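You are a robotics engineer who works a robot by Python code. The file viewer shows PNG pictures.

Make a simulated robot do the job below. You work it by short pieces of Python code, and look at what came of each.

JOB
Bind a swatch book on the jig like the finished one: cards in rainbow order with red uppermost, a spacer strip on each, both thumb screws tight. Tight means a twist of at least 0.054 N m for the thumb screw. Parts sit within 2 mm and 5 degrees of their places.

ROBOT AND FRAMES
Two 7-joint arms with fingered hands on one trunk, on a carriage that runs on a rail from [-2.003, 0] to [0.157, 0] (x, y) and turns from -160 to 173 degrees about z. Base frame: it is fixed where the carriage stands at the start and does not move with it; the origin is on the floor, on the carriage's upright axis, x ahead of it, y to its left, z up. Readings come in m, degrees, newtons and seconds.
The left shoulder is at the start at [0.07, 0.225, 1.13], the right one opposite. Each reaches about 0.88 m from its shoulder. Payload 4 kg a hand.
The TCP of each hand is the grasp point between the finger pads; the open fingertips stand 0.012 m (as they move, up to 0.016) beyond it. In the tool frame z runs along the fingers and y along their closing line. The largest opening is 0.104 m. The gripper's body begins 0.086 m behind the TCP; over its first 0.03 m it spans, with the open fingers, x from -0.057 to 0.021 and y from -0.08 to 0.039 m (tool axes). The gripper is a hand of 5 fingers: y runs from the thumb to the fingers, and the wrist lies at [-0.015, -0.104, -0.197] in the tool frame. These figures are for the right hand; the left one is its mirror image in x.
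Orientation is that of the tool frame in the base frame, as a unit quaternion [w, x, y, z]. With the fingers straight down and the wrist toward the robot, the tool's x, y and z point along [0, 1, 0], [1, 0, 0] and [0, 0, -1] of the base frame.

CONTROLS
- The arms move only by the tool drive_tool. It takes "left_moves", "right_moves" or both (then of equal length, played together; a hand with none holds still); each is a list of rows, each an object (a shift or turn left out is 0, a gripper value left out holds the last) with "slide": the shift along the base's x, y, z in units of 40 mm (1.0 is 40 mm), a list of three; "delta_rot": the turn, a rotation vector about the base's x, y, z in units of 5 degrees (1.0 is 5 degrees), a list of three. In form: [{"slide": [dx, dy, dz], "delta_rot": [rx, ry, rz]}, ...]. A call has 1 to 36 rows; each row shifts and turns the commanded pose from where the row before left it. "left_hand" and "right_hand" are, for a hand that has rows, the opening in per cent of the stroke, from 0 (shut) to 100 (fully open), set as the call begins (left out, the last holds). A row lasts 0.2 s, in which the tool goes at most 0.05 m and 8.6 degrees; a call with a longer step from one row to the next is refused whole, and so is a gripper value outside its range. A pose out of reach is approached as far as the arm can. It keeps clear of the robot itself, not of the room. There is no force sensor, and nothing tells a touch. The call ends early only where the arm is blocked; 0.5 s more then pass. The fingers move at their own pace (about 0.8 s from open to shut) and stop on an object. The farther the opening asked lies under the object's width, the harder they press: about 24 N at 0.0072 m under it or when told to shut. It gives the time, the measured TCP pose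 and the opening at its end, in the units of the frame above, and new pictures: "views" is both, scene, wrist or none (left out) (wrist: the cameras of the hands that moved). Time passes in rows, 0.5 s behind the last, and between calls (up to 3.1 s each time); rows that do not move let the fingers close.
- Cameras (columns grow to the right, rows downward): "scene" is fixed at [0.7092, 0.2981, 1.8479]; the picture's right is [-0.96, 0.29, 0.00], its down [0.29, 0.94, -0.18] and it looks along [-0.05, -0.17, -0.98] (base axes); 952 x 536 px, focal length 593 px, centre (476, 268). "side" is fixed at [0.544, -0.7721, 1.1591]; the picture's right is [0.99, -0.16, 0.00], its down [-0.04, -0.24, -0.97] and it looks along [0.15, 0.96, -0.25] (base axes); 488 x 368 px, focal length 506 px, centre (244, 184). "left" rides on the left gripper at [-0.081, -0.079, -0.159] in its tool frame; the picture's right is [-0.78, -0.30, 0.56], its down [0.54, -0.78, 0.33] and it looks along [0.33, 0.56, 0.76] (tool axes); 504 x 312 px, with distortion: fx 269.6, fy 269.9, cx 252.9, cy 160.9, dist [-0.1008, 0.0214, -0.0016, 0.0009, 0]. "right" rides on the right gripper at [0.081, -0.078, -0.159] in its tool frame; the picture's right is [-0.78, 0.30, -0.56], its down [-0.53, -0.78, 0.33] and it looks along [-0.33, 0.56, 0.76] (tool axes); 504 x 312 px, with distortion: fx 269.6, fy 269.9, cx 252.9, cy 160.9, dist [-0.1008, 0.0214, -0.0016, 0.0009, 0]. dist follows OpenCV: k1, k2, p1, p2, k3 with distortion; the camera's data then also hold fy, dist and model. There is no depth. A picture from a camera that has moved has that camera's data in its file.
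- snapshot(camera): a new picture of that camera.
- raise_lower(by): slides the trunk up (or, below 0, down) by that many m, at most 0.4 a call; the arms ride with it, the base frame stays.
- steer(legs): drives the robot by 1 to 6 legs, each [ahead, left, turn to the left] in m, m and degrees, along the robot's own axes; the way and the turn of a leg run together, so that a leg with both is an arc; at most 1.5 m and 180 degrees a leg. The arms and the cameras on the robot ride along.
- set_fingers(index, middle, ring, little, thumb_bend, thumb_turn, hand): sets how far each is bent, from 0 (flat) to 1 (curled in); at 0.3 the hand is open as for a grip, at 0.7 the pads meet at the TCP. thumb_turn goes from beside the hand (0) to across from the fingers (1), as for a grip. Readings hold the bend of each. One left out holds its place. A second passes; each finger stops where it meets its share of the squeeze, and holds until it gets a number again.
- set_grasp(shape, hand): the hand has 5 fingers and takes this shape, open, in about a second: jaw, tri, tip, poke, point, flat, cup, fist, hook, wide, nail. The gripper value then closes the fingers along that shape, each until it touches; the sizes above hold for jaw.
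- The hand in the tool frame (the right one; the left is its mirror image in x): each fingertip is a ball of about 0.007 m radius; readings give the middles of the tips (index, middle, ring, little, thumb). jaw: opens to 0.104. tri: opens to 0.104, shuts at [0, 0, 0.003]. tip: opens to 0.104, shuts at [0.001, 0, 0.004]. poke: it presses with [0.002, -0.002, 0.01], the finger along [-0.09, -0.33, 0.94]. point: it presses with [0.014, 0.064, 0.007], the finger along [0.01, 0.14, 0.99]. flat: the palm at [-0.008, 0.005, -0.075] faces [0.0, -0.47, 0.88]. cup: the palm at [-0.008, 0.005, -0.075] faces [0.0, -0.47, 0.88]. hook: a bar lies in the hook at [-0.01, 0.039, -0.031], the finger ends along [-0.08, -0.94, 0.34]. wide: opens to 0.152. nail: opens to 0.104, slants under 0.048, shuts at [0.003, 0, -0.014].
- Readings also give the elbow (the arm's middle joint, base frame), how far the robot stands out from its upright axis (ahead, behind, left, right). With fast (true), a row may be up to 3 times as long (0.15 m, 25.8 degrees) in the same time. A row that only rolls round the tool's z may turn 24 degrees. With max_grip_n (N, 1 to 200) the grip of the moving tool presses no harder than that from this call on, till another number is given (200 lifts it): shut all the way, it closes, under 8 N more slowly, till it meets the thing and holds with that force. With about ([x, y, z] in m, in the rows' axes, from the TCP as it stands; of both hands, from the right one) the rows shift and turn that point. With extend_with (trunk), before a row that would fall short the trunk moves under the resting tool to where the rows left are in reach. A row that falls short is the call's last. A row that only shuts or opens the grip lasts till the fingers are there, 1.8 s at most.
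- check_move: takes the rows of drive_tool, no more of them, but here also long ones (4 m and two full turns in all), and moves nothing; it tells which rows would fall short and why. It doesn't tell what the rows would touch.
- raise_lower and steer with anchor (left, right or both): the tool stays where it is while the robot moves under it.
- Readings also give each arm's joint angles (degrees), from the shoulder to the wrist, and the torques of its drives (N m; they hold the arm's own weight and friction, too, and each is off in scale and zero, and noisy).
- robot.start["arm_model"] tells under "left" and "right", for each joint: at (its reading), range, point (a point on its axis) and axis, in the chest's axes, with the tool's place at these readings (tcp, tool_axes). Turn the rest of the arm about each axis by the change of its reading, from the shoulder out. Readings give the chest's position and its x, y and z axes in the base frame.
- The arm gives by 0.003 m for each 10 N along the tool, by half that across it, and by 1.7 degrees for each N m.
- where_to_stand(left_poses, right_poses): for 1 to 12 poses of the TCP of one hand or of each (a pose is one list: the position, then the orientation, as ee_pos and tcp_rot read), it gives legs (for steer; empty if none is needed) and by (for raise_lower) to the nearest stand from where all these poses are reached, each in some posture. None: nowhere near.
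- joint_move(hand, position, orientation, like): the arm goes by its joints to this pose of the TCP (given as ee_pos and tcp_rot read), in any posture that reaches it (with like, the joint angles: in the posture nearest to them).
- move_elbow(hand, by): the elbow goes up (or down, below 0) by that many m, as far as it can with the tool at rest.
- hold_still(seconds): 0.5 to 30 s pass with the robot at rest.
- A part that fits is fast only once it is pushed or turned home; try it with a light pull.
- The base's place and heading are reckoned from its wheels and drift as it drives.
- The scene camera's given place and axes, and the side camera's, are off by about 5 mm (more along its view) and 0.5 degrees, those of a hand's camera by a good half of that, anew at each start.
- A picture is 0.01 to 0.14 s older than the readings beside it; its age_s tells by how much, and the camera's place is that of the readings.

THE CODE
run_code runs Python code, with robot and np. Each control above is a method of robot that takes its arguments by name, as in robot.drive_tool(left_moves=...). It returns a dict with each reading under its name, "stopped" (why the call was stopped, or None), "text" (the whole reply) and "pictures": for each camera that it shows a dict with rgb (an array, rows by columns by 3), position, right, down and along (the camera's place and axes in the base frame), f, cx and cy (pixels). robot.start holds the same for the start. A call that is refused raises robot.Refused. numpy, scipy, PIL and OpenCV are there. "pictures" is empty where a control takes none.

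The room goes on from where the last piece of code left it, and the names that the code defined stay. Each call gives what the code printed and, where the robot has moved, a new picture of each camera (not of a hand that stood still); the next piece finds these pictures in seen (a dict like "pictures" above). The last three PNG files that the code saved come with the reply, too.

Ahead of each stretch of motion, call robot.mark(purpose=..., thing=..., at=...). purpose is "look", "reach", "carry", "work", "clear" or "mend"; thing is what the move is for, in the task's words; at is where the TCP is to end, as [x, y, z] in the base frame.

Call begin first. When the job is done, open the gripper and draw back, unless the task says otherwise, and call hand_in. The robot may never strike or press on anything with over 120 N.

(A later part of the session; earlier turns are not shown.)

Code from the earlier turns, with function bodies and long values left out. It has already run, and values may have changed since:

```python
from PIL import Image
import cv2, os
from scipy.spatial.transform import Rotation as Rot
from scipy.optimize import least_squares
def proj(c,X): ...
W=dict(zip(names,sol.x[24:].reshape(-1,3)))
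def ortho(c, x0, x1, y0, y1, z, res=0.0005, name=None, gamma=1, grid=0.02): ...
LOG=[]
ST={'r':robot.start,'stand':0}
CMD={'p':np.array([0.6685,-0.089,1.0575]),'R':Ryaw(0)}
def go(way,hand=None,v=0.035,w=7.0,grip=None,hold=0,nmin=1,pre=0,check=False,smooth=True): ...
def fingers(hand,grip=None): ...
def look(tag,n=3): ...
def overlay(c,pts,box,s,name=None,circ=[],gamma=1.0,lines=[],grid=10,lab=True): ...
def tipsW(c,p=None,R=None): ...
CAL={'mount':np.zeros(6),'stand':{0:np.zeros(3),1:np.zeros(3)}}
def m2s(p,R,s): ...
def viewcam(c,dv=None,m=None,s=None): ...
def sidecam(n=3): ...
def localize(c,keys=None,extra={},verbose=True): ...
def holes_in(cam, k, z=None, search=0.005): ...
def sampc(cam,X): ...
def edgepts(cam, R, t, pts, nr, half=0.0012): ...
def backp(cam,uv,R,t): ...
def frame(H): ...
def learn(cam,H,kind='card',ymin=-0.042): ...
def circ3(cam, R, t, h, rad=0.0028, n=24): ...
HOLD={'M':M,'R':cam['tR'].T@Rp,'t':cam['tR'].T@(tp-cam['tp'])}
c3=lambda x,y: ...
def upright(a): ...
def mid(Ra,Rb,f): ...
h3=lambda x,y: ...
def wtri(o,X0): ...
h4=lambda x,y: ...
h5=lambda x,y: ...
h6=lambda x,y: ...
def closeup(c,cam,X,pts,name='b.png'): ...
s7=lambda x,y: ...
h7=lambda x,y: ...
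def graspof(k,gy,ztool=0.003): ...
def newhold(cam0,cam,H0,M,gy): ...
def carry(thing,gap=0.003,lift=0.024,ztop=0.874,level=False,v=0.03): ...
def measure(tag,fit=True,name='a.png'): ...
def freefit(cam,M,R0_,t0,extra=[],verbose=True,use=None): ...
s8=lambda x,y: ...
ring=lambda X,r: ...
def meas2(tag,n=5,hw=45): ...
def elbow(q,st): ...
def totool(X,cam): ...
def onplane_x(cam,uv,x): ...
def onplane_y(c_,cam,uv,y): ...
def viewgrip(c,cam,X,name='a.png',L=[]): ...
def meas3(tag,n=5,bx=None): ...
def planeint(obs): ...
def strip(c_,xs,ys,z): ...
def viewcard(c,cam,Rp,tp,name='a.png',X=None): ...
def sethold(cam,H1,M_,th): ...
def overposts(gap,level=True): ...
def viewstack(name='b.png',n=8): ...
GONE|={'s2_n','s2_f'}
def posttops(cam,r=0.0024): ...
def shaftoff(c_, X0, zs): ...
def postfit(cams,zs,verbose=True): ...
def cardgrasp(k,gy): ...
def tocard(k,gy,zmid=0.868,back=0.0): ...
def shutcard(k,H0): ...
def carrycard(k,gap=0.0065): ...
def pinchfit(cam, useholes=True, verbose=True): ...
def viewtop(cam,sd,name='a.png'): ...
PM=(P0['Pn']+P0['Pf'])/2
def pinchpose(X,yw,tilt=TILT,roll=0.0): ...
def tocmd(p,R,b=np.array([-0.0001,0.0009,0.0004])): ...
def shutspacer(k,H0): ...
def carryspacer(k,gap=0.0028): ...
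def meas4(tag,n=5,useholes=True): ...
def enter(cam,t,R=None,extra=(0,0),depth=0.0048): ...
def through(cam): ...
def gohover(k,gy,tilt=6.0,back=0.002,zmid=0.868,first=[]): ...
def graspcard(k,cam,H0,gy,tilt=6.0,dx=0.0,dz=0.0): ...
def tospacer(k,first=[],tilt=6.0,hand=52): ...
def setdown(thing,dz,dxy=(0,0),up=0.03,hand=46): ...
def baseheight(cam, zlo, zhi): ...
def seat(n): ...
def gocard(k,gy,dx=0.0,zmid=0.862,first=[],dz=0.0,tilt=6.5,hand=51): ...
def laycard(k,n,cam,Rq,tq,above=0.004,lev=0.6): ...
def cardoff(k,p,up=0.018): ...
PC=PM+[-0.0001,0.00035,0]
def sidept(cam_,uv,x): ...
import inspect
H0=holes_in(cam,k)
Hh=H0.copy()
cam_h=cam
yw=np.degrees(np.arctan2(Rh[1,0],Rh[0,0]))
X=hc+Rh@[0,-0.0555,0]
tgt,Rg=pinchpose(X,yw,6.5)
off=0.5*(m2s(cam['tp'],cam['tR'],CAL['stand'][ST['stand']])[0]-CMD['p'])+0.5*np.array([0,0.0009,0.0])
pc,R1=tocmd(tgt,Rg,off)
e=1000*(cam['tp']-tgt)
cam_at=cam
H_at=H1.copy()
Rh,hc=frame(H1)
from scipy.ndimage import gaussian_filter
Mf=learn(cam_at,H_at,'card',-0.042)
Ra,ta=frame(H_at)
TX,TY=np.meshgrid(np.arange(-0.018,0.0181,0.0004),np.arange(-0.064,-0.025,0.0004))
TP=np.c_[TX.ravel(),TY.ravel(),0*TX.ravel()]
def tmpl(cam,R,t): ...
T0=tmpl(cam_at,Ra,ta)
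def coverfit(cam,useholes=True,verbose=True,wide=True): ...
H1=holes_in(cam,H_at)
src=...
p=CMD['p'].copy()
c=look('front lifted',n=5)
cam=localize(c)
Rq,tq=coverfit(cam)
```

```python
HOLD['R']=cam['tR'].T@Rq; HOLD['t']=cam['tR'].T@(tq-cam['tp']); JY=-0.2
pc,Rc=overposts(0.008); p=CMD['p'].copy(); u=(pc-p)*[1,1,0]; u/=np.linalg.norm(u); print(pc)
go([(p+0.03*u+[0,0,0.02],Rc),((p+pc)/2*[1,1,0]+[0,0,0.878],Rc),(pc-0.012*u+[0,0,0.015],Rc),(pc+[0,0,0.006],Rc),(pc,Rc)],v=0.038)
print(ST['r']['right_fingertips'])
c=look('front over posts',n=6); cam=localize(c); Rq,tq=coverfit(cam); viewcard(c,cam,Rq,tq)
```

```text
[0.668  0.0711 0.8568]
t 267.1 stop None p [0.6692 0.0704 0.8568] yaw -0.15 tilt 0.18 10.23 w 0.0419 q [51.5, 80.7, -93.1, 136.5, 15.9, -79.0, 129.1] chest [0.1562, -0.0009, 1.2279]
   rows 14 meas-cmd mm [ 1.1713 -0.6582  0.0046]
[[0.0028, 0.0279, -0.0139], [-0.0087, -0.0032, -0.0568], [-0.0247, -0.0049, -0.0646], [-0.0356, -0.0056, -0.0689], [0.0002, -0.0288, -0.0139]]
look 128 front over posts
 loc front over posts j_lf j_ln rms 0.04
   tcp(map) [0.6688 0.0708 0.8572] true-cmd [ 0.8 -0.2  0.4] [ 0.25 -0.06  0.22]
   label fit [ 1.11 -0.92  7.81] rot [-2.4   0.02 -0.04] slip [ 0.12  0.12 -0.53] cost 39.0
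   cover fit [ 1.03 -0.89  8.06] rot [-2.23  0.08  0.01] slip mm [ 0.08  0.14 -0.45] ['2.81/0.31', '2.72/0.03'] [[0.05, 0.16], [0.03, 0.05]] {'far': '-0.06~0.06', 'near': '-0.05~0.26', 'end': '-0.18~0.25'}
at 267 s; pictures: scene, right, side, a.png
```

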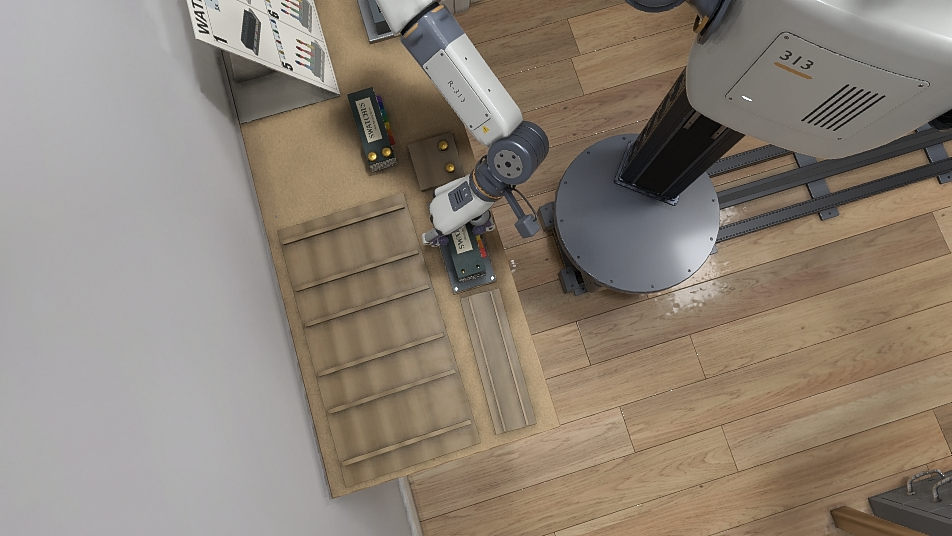

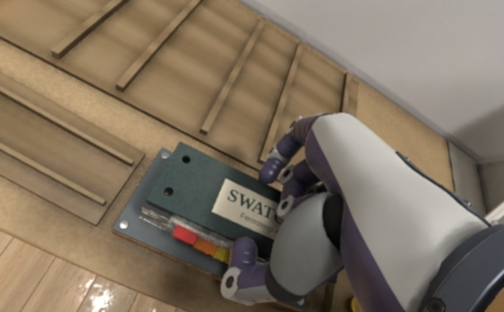

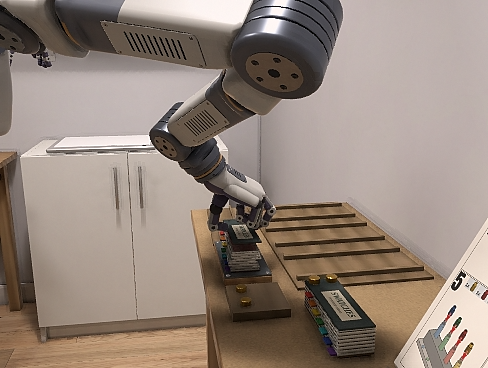

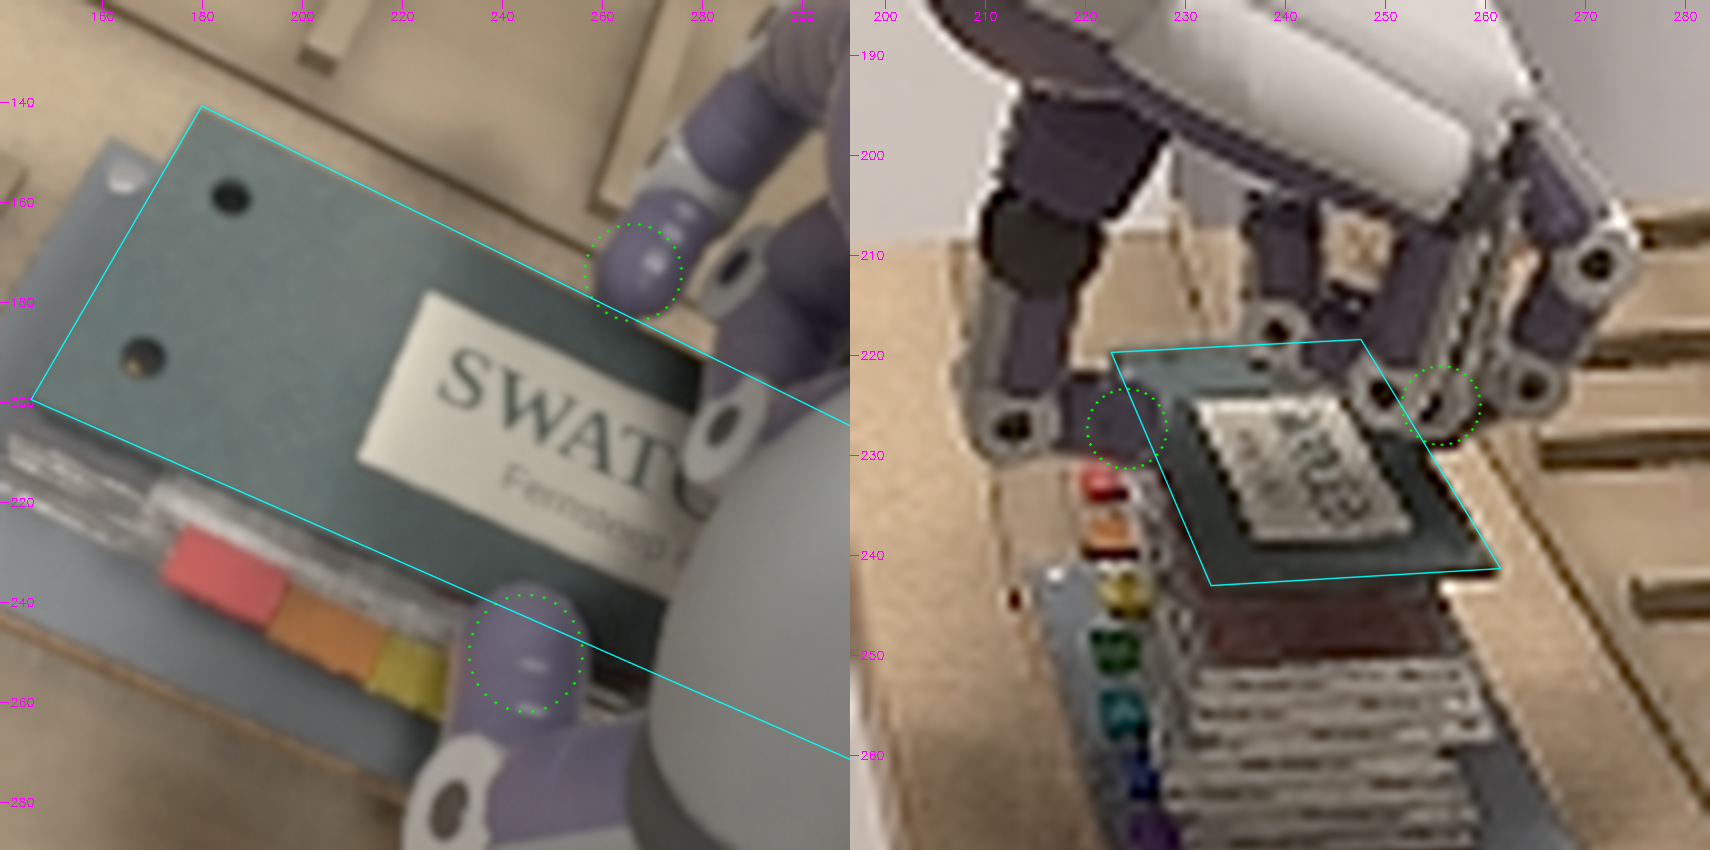

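```python
BIAS=np.array([0.0002,0.0003,0.0004])
enter(cam,tq,Rq,depth=0.0)
c=look('front entered',n=6); cam=localize(c); Rq,tq=coverfit(cam,useholes=False); viewcard(c,cam,Rq,tq); print(through(cam)); Image.fromarray(posttops(cam)).save('b.png')
```

```text
shift mm [-0.69  0.47] yaw 0
t 268.3 stop None p [0.6697 0.0719 0.8491] yaw -0.15 tilt 0.18 10.23 w 0.0414 q [57.3, 80.0, -100.1, 135.9, 15.4, -78.7, 130.7] chest [0.157, 0.0013, 1.2238]
   rows 4 meas-cmd mm [2.3613 0.3767 0.3707]
look 129 front entered
 loc front entered j_lf j_ln j_rn rms 0.23
   tcp(map) [0.6679 0.0716 0.8486] true-cmd [ 0.5  0.1 -0.1] [ 0.29 -0.05  0.1 ]
   label fit [1.5  0.01 0.19] rot [-0.69  0.02 -1.03] slip [ 0.4   0.07 -0.77] cost 38.5
   cover fit [ 1.54 -0.02  0.1 ] rot [-0.7  -0.09 -1.03] slip mm [ 0.43  0.05 -0.86] ['2.58/0.35', '2.63/0.31'] [[0.73, 0.29], [0.65, 0.15]] {'far': '-0.04~0.05', 'near': '-0.66~0.41', 'end': '-0.19~0.29'}
[0.29570886492729187, 0.1951647847890854]
at 269 s; pictures: scene, right, side, a.png, b.png
```

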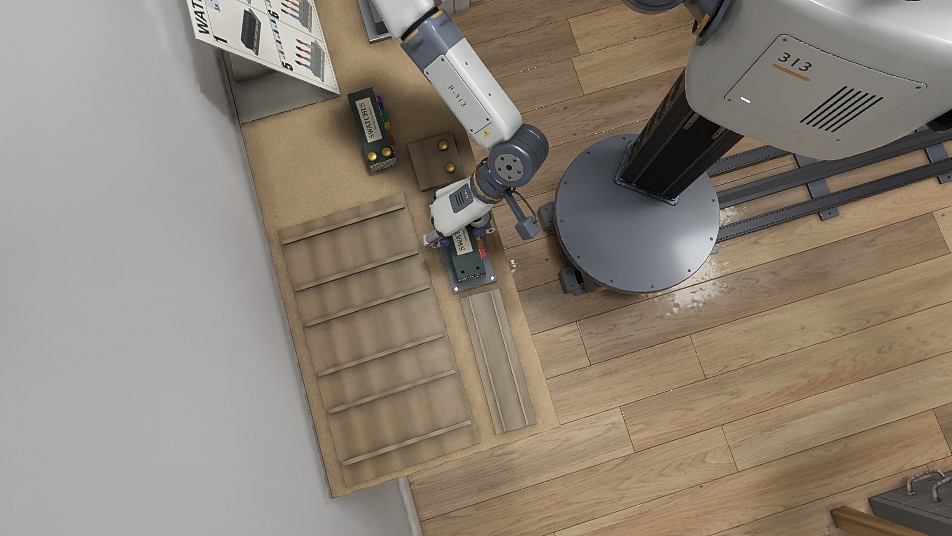

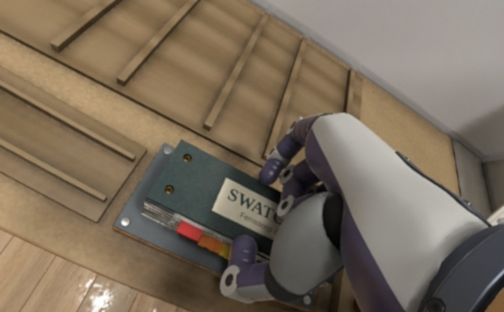

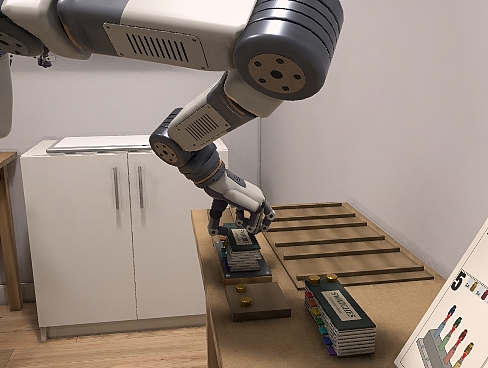

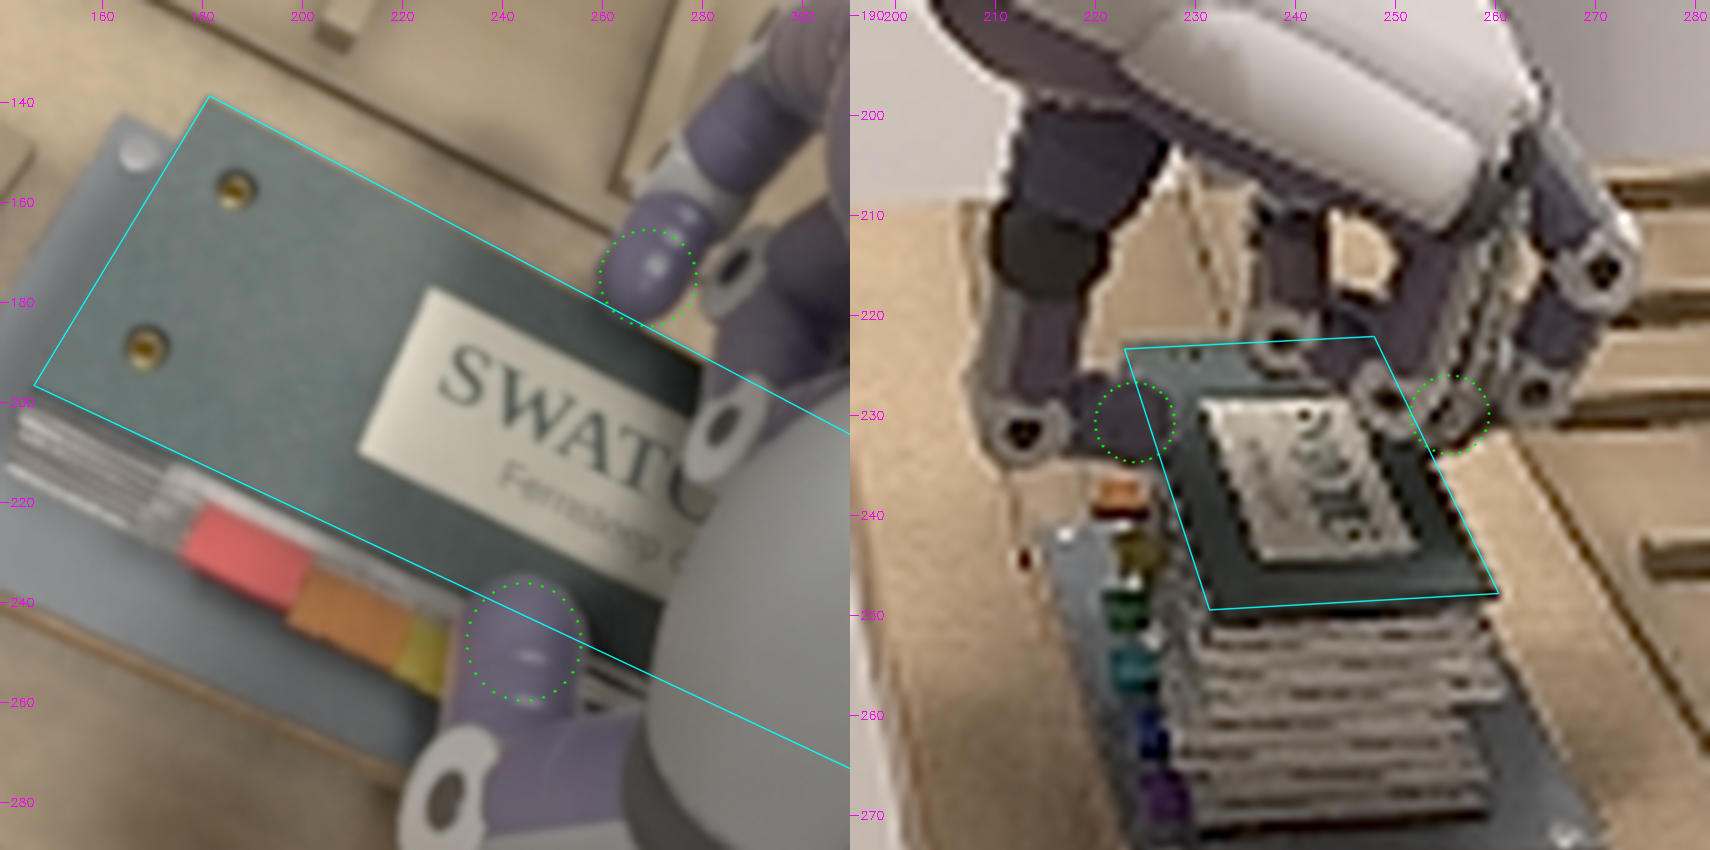

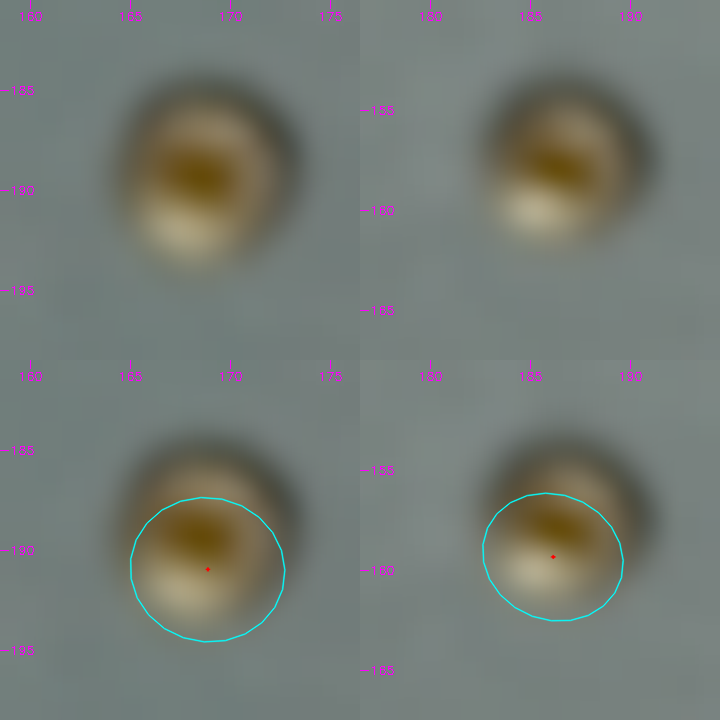

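```python
p=CMD['p'].copy(); robot.mark(purpose='clear',thing='front cover',at=[float(x) for x in p+[0,0,0.03]])
go([(p+[-0.0004,0,0.008],CMD['R']),(p+[-0.0004,0,0.03],CMD['R'])],hand=46,pre=1,v=0.014)
c=look('front placed',n=6); cam=localize(c); sd=sidecam(8); Image.fromarray(posttops(cam)).save('b.png')
HOLD['R']=cam['tR'].T@Rq; HOLD['t']=cam['tR'].T@(tq-cam['tp']); Rq,tq=coverfit(cam,useholes=False,wide=False); viewcard(c,cam,Rq,tq)
sd,sc=viewstack('c.png')
```

```text
t 270.5 stop None p [0.667  0.0704 0.8785] yaw -0.24 tilt 0.02 10.22 w 0.0476 q [59.7, 82.6, -97.0, 139.6, 19.9, -80.8, 127.5] chest [0.1567, 0.0011, 1.2238]
   rows 4 meas-cmd mm [ 0.0613 -1.1233 -0.2293]
look 130 front placed
 loc front placed j_ln rms 0.04
   tcp(map) [0.6672 0.0716 0.879 ] true-cmd [0.3 0.1 0.2] [ 0.27 -0.15  0.12]
   label fit [ 0.6  -0.15 -1.45] rot [-0.15 -0.07 -0.13] slip [-0.04 -0.49 -2.08] cost 62.9
   cover fit [ 0.73 -0.21 -1.88] rot [-0.36 -0.26 -0.16] slip mm [-0.06 -0.42 -2.32] ['2.74/0.21', '2.73/0.39'] [[0.69, -0.17], [0.51, 0.15]] {'far': '-0.14~0.04', 'near': '-0.43~0.20', 'end': '-0.31~0.23'}
at 270 s; pictures: scene, right, side, b.png, a.png, c.png
```

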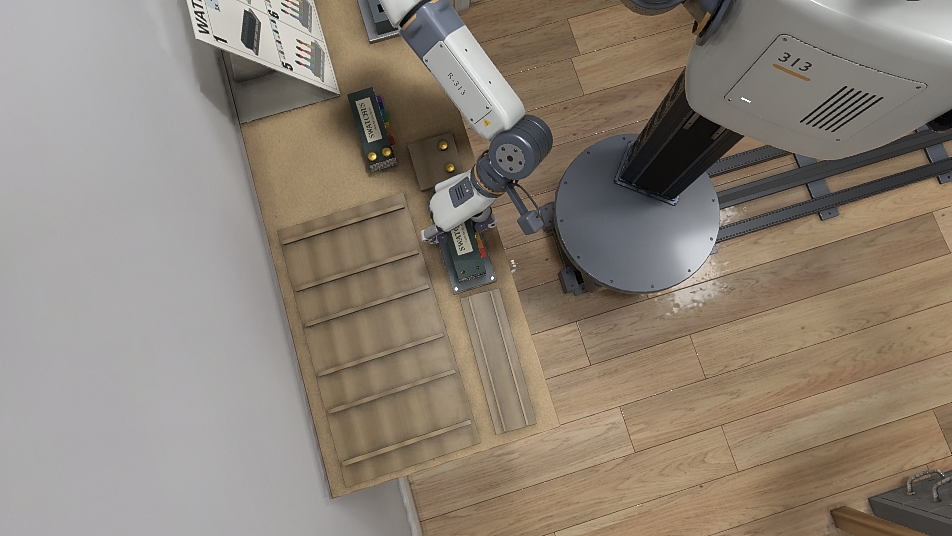

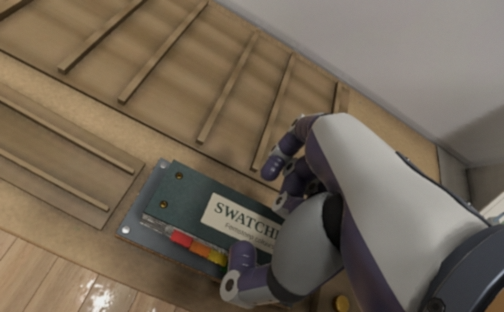

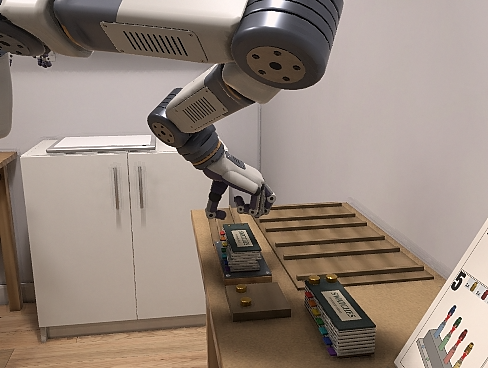

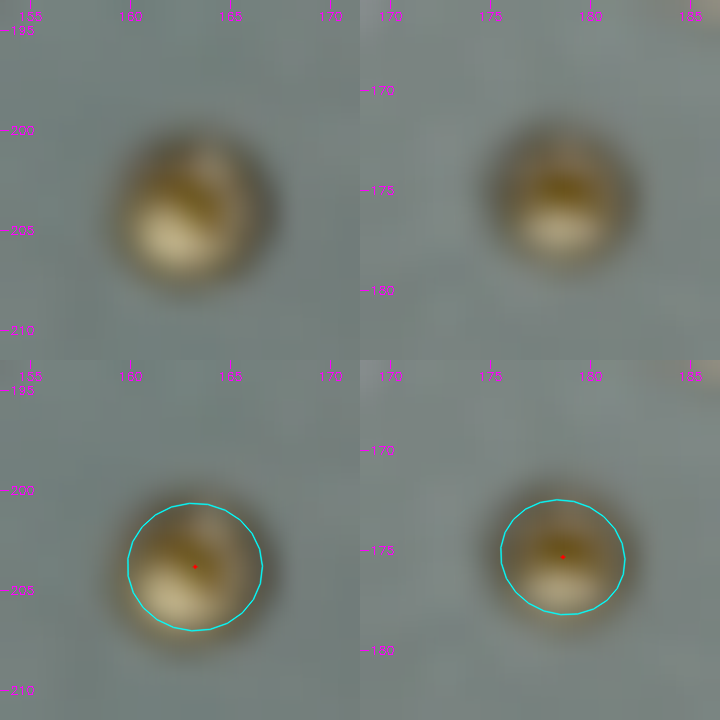

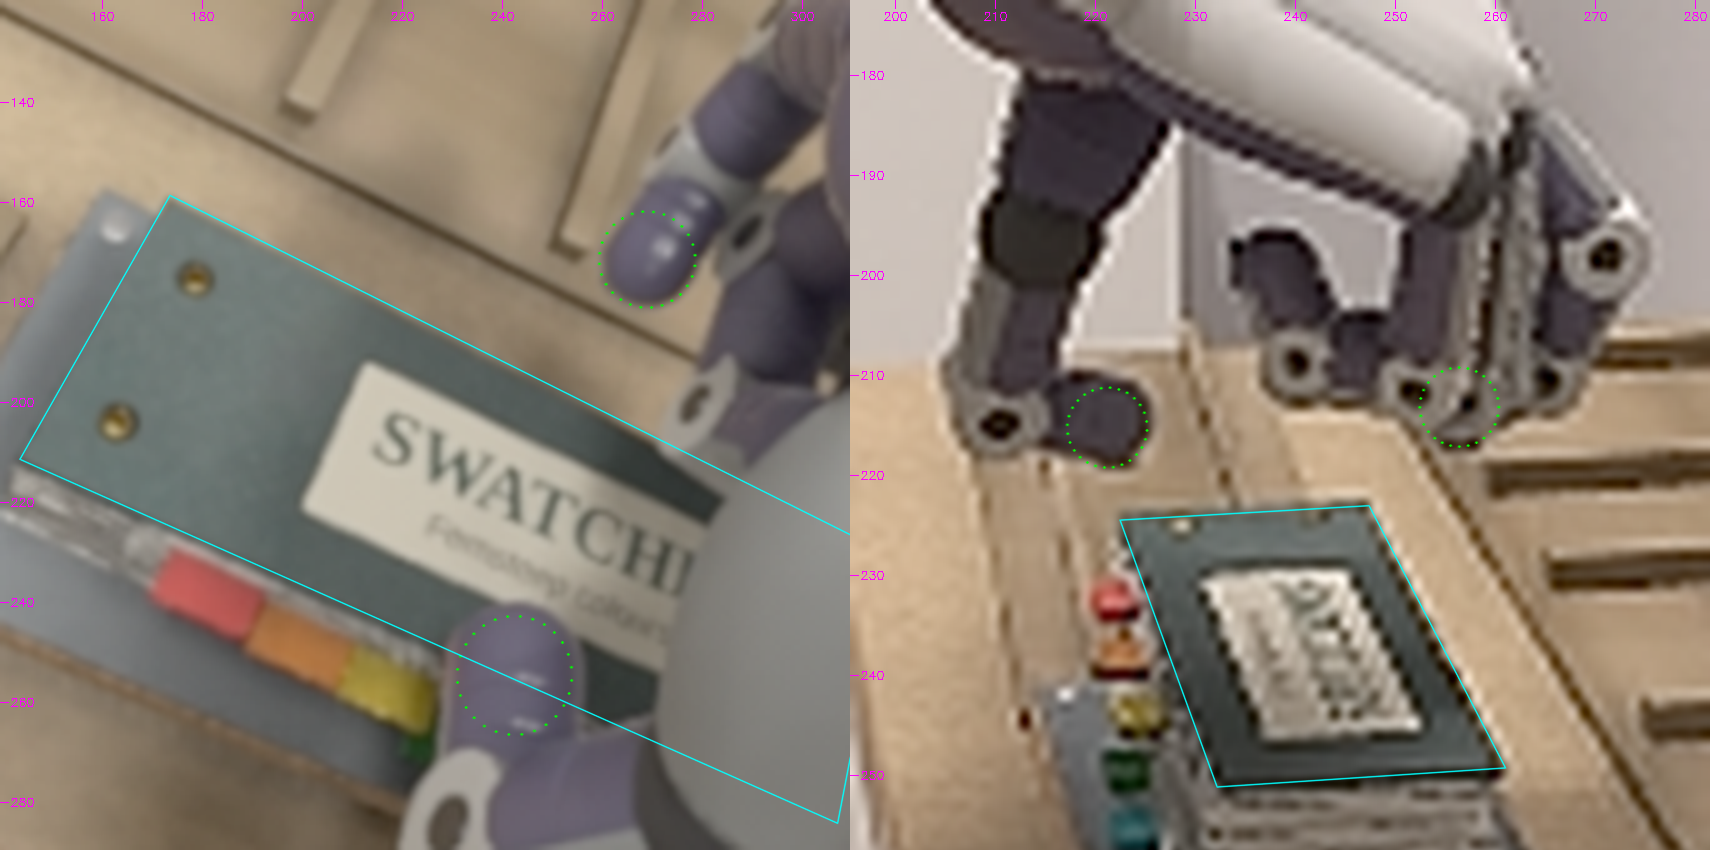

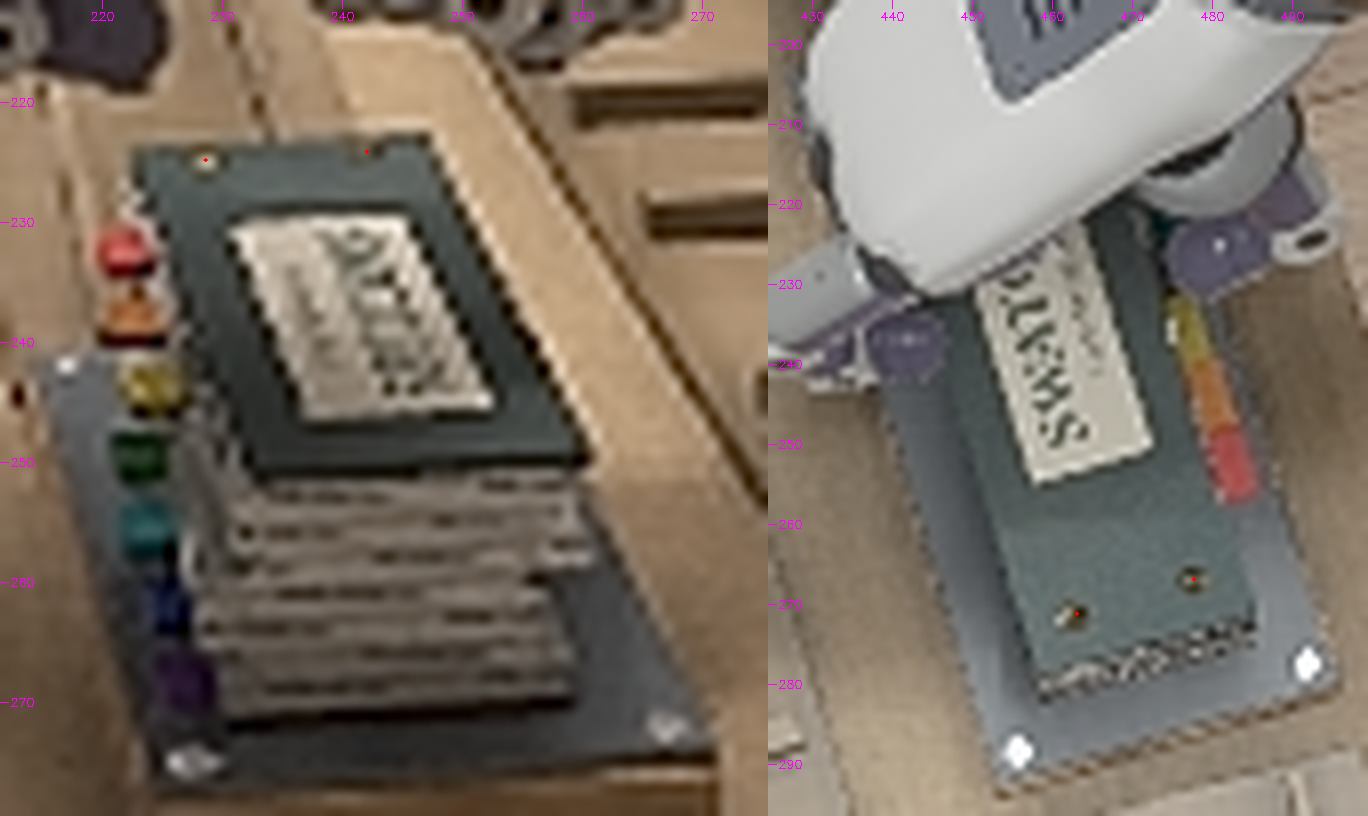

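```python
sd=sidecam(24)
LAY={'back':0.8180,'violet':0.8217,'blue':0.8263,'cyan':0.8310,'green':0.8356,'yellow':0.8403,'orange':0.8450,'red':0.8498,'front':0.8550}
XN=PM[0]; YT=PM[1]-0.130
def tailview(sd,name='a.png',extra=[]):
    # the plane of the tail ends, rectified: x to the right, z up
    xs=np.arange(0.628,0.704,0.00008); zs_=np.arange(0.864,0.808,-0.00008); Xg,Zg=np.meshgrid(xs,zs_)
    uv=proj(sd,np.c_[Xg.ravel(),np.full(Xg.size,YT),Zg.ravel()]).astype(np.float32)
    im=cv2.remap(sd['rgb'].astype(np.float32),uv[:,0].reshape(Xg.shape),uv[:,1].reshape(Xg.shape),cv2.INTER_CUBIC); im=(255*(np.clip(im,0,255)/255)**0.7).astype(np.uint8)
    im2=im.copy()
    for x in (XN-0.024-0.0002,XN+0.024-0.0002): c_=int((x-xs[0])/0.00008); cv2.line(im2,(c_,0),(c_,len(zs_)),(0,255,255),1)
    for x in np.arange(0.63,0.704,0.005): c_=int((x-xs[0])/0.00008); cv2.line(im2,(c_,0),(c_,8),(255,0,255),1); cv2.putText(im2,'%.0f'%(x*1000),(c_-12,20),0,0.4,(255,0,255),1)
    for k,z in LAY.items(): r_=int((zs_[0]-z)/0.00008); cv2.line(im2,(len(xs)-60,r_),(len(xs),r_),(255,0,255),1); cv2.putText(im2,k,(len(xs)-55,r_+12),0,0.4,(255,0,255),1)
    Image.fromarray(np.hstack([im,im2])).save(name)
tailview(sd)
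print(overlay(sd,{k:W[k] for k in('j_rn','j_rf','j_ln','scr1','scr2','mscr_n','mscr_f')},(210,215,360,345),8,'b.png',gamma=0.7,lab=False).shape)
```

```text
(1040, 1200, 3)
at 270 s; pictures: a.png, b.png
```

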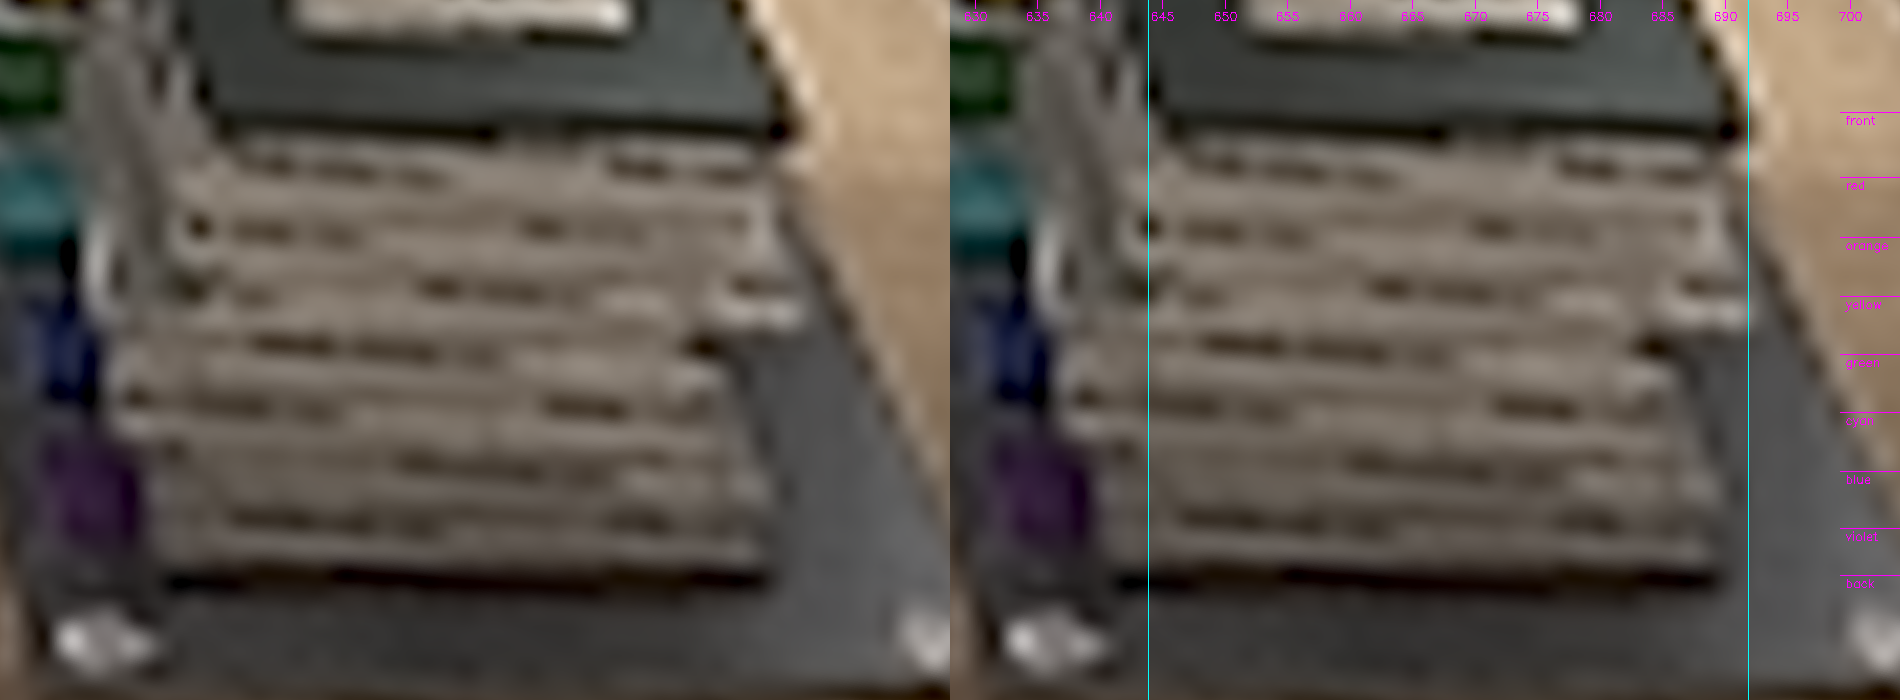

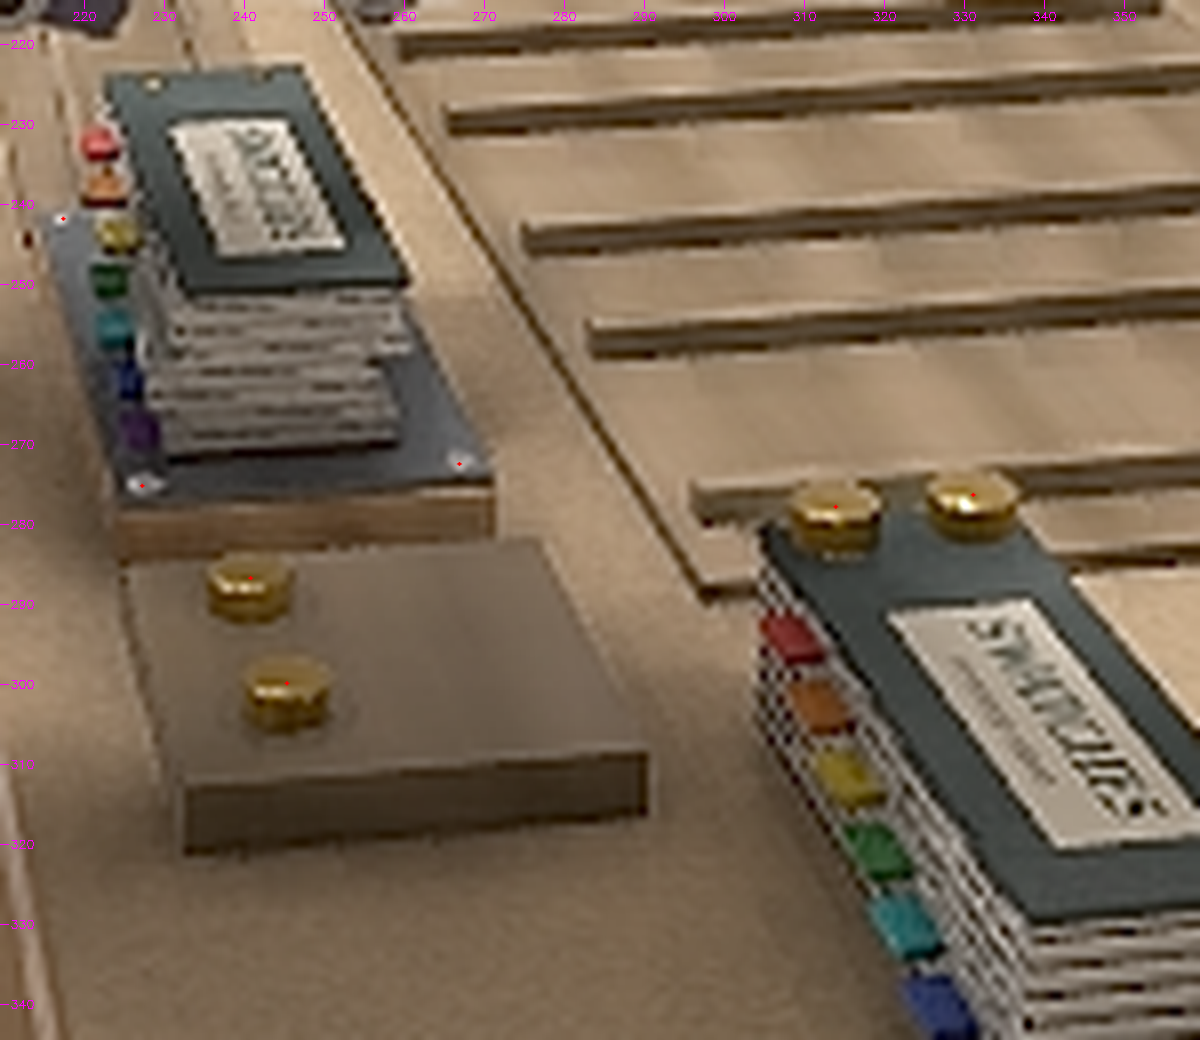

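```python
for i,l in enumerate(LOG):
    r=l['r']
    if r['right_shape']!='nail': print(i,l['tag'],r['right_shape'],r['right_width'],np.round(1000*np.array(r['right_fingertips'])[[0,1,4]]).tolist(),r['right_bend'])
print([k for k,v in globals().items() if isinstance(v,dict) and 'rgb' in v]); import os; print(os.listdir('.'))
```

```text
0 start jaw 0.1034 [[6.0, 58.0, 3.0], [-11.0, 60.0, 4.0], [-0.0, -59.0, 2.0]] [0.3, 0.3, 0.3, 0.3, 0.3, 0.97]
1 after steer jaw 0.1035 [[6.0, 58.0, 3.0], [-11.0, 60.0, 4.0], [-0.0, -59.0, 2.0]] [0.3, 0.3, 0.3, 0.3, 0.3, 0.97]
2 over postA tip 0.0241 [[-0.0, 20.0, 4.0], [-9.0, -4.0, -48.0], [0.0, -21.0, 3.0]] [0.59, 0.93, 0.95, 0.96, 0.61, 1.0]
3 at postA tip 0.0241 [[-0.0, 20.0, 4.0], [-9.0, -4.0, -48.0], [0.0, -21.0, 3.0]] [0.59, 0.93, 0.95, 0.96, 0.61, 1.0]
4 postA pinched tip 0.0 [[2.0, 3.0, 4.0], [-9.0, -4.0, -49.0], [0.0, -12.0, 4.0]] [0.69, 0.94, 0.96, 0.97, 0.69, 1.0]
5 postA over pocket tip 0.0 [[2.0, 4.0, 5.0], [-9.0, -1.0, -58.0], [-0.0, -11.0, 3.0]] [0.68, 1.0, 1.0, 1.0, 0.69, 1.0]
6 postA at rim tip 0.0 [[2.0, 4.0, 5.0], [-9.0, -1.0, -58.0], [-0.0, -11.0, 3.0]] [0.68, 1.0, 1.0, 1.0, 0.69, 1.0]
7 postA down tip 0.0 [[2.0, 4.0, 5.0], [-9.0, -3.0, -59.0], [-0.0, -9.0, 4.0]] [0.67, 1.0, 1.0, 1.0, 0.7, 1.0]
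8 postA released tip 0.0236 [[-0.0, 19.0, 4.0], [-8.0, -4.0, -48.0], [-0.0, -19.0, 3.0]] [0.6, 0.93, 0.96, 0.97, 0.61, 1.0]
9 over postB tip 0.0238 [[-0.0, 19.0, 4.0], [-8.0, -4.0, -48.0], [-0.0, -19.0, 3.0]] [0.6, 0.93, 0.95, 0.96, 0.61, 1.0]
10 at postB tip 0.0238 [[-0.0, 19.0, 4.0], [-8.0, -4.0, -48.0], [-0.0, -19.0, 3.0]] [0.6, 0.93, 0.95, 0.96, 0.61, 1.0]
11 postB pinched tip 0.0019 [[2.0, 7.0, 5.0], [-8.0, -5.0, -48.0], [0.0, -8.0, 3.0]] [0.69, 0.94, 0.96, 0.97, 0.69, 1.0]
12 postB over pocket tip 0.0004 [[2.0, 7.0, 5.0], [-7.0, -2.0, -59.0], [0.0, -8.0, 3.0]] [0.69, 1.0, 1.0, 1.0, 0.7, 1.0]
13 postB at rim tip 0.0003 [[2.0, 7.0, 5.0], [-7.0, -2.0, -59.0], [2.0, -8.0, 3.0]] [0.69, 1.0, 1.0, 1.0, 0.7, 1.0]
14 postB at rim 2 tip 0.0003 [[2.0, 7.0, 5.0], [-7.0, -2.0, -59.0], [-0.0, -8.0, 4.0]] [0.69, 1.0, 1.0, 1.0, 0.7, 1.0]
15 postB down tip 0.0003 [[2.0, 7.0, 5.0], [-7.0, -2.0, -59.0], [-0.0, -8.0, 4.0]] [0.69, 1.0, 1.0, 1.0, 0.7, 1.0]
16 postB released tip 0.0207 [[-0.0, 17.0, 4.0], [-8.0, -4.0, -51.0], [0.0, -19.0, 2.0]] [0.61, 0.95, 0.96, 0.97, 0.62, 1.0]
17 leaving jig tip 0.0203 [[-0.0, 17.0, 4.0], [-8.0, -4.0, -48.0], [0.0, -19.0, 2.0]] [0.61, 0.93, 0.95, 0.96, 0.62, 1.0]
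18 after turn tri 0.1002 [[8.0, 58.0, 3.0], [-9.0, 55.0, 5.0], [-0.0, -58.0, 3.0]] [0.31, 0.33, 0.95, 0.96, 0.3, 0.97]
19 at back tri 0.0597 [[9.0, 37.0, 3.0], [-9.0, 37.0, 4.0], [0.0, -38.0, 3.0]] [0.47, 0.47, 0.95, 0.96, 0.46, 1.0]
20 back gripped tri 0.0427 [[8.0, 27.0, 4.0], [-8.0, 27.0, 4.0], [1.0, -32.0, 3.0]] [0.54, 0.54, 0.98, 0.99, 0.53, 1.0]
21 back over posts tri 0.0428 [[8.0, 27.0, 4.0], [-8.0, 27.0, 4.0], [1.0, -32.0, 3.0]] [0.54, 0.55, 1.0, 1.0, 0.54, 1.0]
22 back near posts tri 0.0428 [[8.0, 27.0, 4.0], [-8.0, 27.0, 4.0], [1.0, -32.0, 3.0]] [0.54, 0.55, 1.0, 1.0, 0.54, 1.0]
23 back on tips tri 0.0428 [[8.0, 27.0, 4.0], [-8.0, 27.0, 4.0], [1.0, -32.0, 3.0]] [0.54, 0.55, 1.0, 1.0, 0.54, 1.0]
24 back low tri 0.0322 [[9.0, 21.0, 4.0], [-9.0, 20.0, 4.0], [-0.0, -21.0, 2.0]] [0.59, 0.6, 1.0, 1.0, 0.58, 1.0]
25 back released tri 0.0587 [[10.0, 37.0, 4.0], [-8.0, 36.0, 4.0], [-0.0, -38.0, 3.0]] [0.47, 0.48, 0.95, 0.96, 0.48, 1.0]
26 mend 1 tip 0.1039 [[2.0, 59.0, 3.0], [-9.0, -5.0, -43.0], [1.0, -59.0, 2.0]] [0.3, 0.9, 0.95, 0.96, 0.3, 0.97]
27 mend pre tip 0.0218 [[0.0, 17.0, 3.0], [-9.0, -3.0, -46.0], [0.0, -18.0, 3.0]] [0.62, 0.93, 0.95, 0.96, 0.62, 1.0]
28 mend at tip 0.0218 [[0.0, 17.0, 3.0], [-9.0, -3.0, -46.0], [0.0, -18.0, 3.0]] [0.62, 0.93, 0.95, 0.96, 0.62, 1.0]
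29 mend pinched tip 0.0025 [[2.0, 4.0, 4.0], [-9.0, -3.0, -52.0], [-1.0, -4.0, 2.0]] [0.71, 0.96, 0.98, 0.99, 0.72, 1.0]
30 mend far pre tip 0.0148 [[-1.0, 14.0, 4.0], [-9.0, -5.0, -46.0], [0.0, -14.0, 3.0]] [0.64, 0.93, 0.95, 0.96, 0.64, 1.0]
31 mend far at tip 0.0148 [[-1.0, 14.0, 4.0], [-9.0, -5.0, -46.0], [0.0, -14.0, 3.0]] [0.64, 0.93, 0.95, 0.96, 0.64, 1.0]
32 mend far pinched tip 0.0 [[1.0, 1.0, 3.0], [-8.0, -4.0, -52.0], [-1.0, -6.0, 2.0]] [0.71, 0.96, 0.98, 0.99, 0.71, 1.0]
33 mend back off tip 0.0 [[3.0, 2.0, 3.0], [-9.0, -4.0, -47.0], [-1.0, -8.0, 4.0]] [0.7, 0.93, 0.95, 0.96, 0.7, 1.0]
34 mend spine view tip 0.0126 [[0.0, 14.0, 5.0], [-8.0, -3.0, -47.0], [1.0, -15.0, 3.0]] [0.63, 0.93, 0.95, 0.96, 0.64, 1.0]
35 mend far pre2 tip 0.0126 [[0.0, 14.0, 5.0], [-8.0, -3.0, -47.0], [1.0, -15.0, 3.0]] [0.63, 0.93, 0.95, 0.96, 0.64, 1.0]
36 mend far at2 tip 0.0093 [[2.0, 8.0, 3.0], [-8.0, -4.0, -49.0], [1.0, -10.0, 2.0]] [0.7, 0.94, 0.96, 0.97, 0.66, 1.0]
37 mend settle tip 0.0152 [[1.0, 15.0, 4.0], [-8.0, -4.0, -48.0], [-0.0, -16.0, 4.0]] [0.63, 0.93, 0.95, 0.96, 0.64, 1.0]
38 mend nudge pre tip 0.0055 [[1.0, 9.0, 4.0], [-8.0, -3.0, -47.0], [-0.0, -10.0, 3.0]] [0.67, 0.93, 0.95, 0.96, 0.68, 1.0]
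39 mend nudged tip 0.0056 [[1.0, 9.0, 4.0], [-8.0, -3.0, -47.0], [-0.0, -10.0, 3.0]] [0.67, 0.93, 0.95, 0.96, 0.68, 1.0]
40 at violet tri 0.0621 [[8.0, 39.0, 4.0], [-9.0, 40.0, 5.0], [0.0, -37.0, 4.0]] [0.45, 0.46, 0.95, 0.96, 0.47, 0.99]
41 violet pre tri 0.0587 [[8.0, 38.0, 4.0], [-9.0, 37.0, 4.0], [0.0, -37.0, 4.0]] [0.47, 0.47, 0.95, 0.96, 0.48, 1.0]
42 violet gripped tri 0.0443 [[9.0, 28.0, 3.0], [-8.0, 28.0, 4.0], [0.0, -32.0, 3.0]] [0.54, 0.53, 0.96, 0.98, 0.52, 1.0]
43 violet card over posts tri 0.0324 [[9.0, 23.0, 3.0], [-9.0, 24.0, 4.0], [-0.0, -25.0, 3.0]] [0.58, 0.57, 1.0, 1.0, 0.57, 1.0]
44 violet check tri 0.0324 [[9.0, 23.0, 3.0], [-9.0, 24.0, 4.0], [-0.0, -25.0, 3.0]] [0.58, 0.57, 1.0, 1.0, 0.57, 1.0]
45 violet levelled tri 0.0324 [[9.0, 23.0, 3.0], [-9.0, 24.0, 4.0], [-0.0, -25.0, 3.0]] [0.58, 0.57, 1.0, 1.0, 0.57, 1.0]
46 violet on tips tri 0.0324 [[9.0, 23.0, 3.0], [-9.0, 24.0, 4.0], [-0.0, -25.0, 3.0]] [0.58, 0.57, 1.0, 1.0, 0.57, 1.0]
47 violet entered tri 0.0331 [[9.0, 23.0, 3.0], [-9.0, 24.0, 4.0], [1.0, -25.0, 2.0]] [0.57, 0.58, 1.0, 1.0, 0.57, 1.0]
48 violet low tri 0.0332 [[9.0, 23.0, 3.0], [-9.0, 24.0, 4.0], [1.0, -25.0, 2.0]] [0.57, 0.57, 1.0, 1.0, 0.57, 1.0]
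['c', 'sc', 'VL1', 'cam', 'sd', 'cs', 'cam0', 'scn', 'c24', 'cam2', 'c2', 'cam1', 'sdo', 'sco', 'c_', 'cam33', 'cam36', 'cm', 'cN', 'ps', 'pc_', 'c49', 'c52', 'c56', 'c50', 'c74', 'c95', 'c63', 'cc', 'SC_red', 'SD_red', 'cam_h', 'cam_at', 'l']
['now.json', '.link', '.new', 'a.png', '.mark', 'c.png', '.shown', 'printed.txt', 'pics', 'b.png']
at 270 s; pictures: none, as the robot has not moved
```

```python
ims=[]
for i in (19,42,2):
    l=LOG[i]; cm_=viewcam(l); T=tipsW(l,cm_['tp'],cm_['tR'])
    ims.append(overlay(cm_,{},(195,110,345,312),4,None,[(T[j],0.007) for j in (0,4)],gamma=0.6,grid=20))
Image.fromarray(np.hstack(ims)).save('a.png')
L=[]
for n in ('sdo','cs','scn','sco','cm','cN','ps','pc_','cam0','cam1','cam2','c2','VL1'):
    v=globals()[n]; print(n,v['rgb'].shape)
    if v['rgb'].shape[1]==488: L.append(np.clip(v['rgb'],0,255).astype(np.uint8))
if L: Image.fromarray(np.hstack(L[:3])).save('b.png')
```

```text
sdo (368, 488, 3)
cs (536, 952, 3)
scn (536, 952, 3)
sco (536, 952, 3)
cm (312, 504, 3)
cN (312, 504, 3)
ps (368, 488, 3)
pc_ (536, 952, 3)
cam0 (312, 504, 3)
cam1 (312, 504, 3)
cam2 (312, 504, 3)
c2 (312, 504, 3)
VL1 (312, 504, 3)
at 270 s; pictures: a.png, b.png
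```

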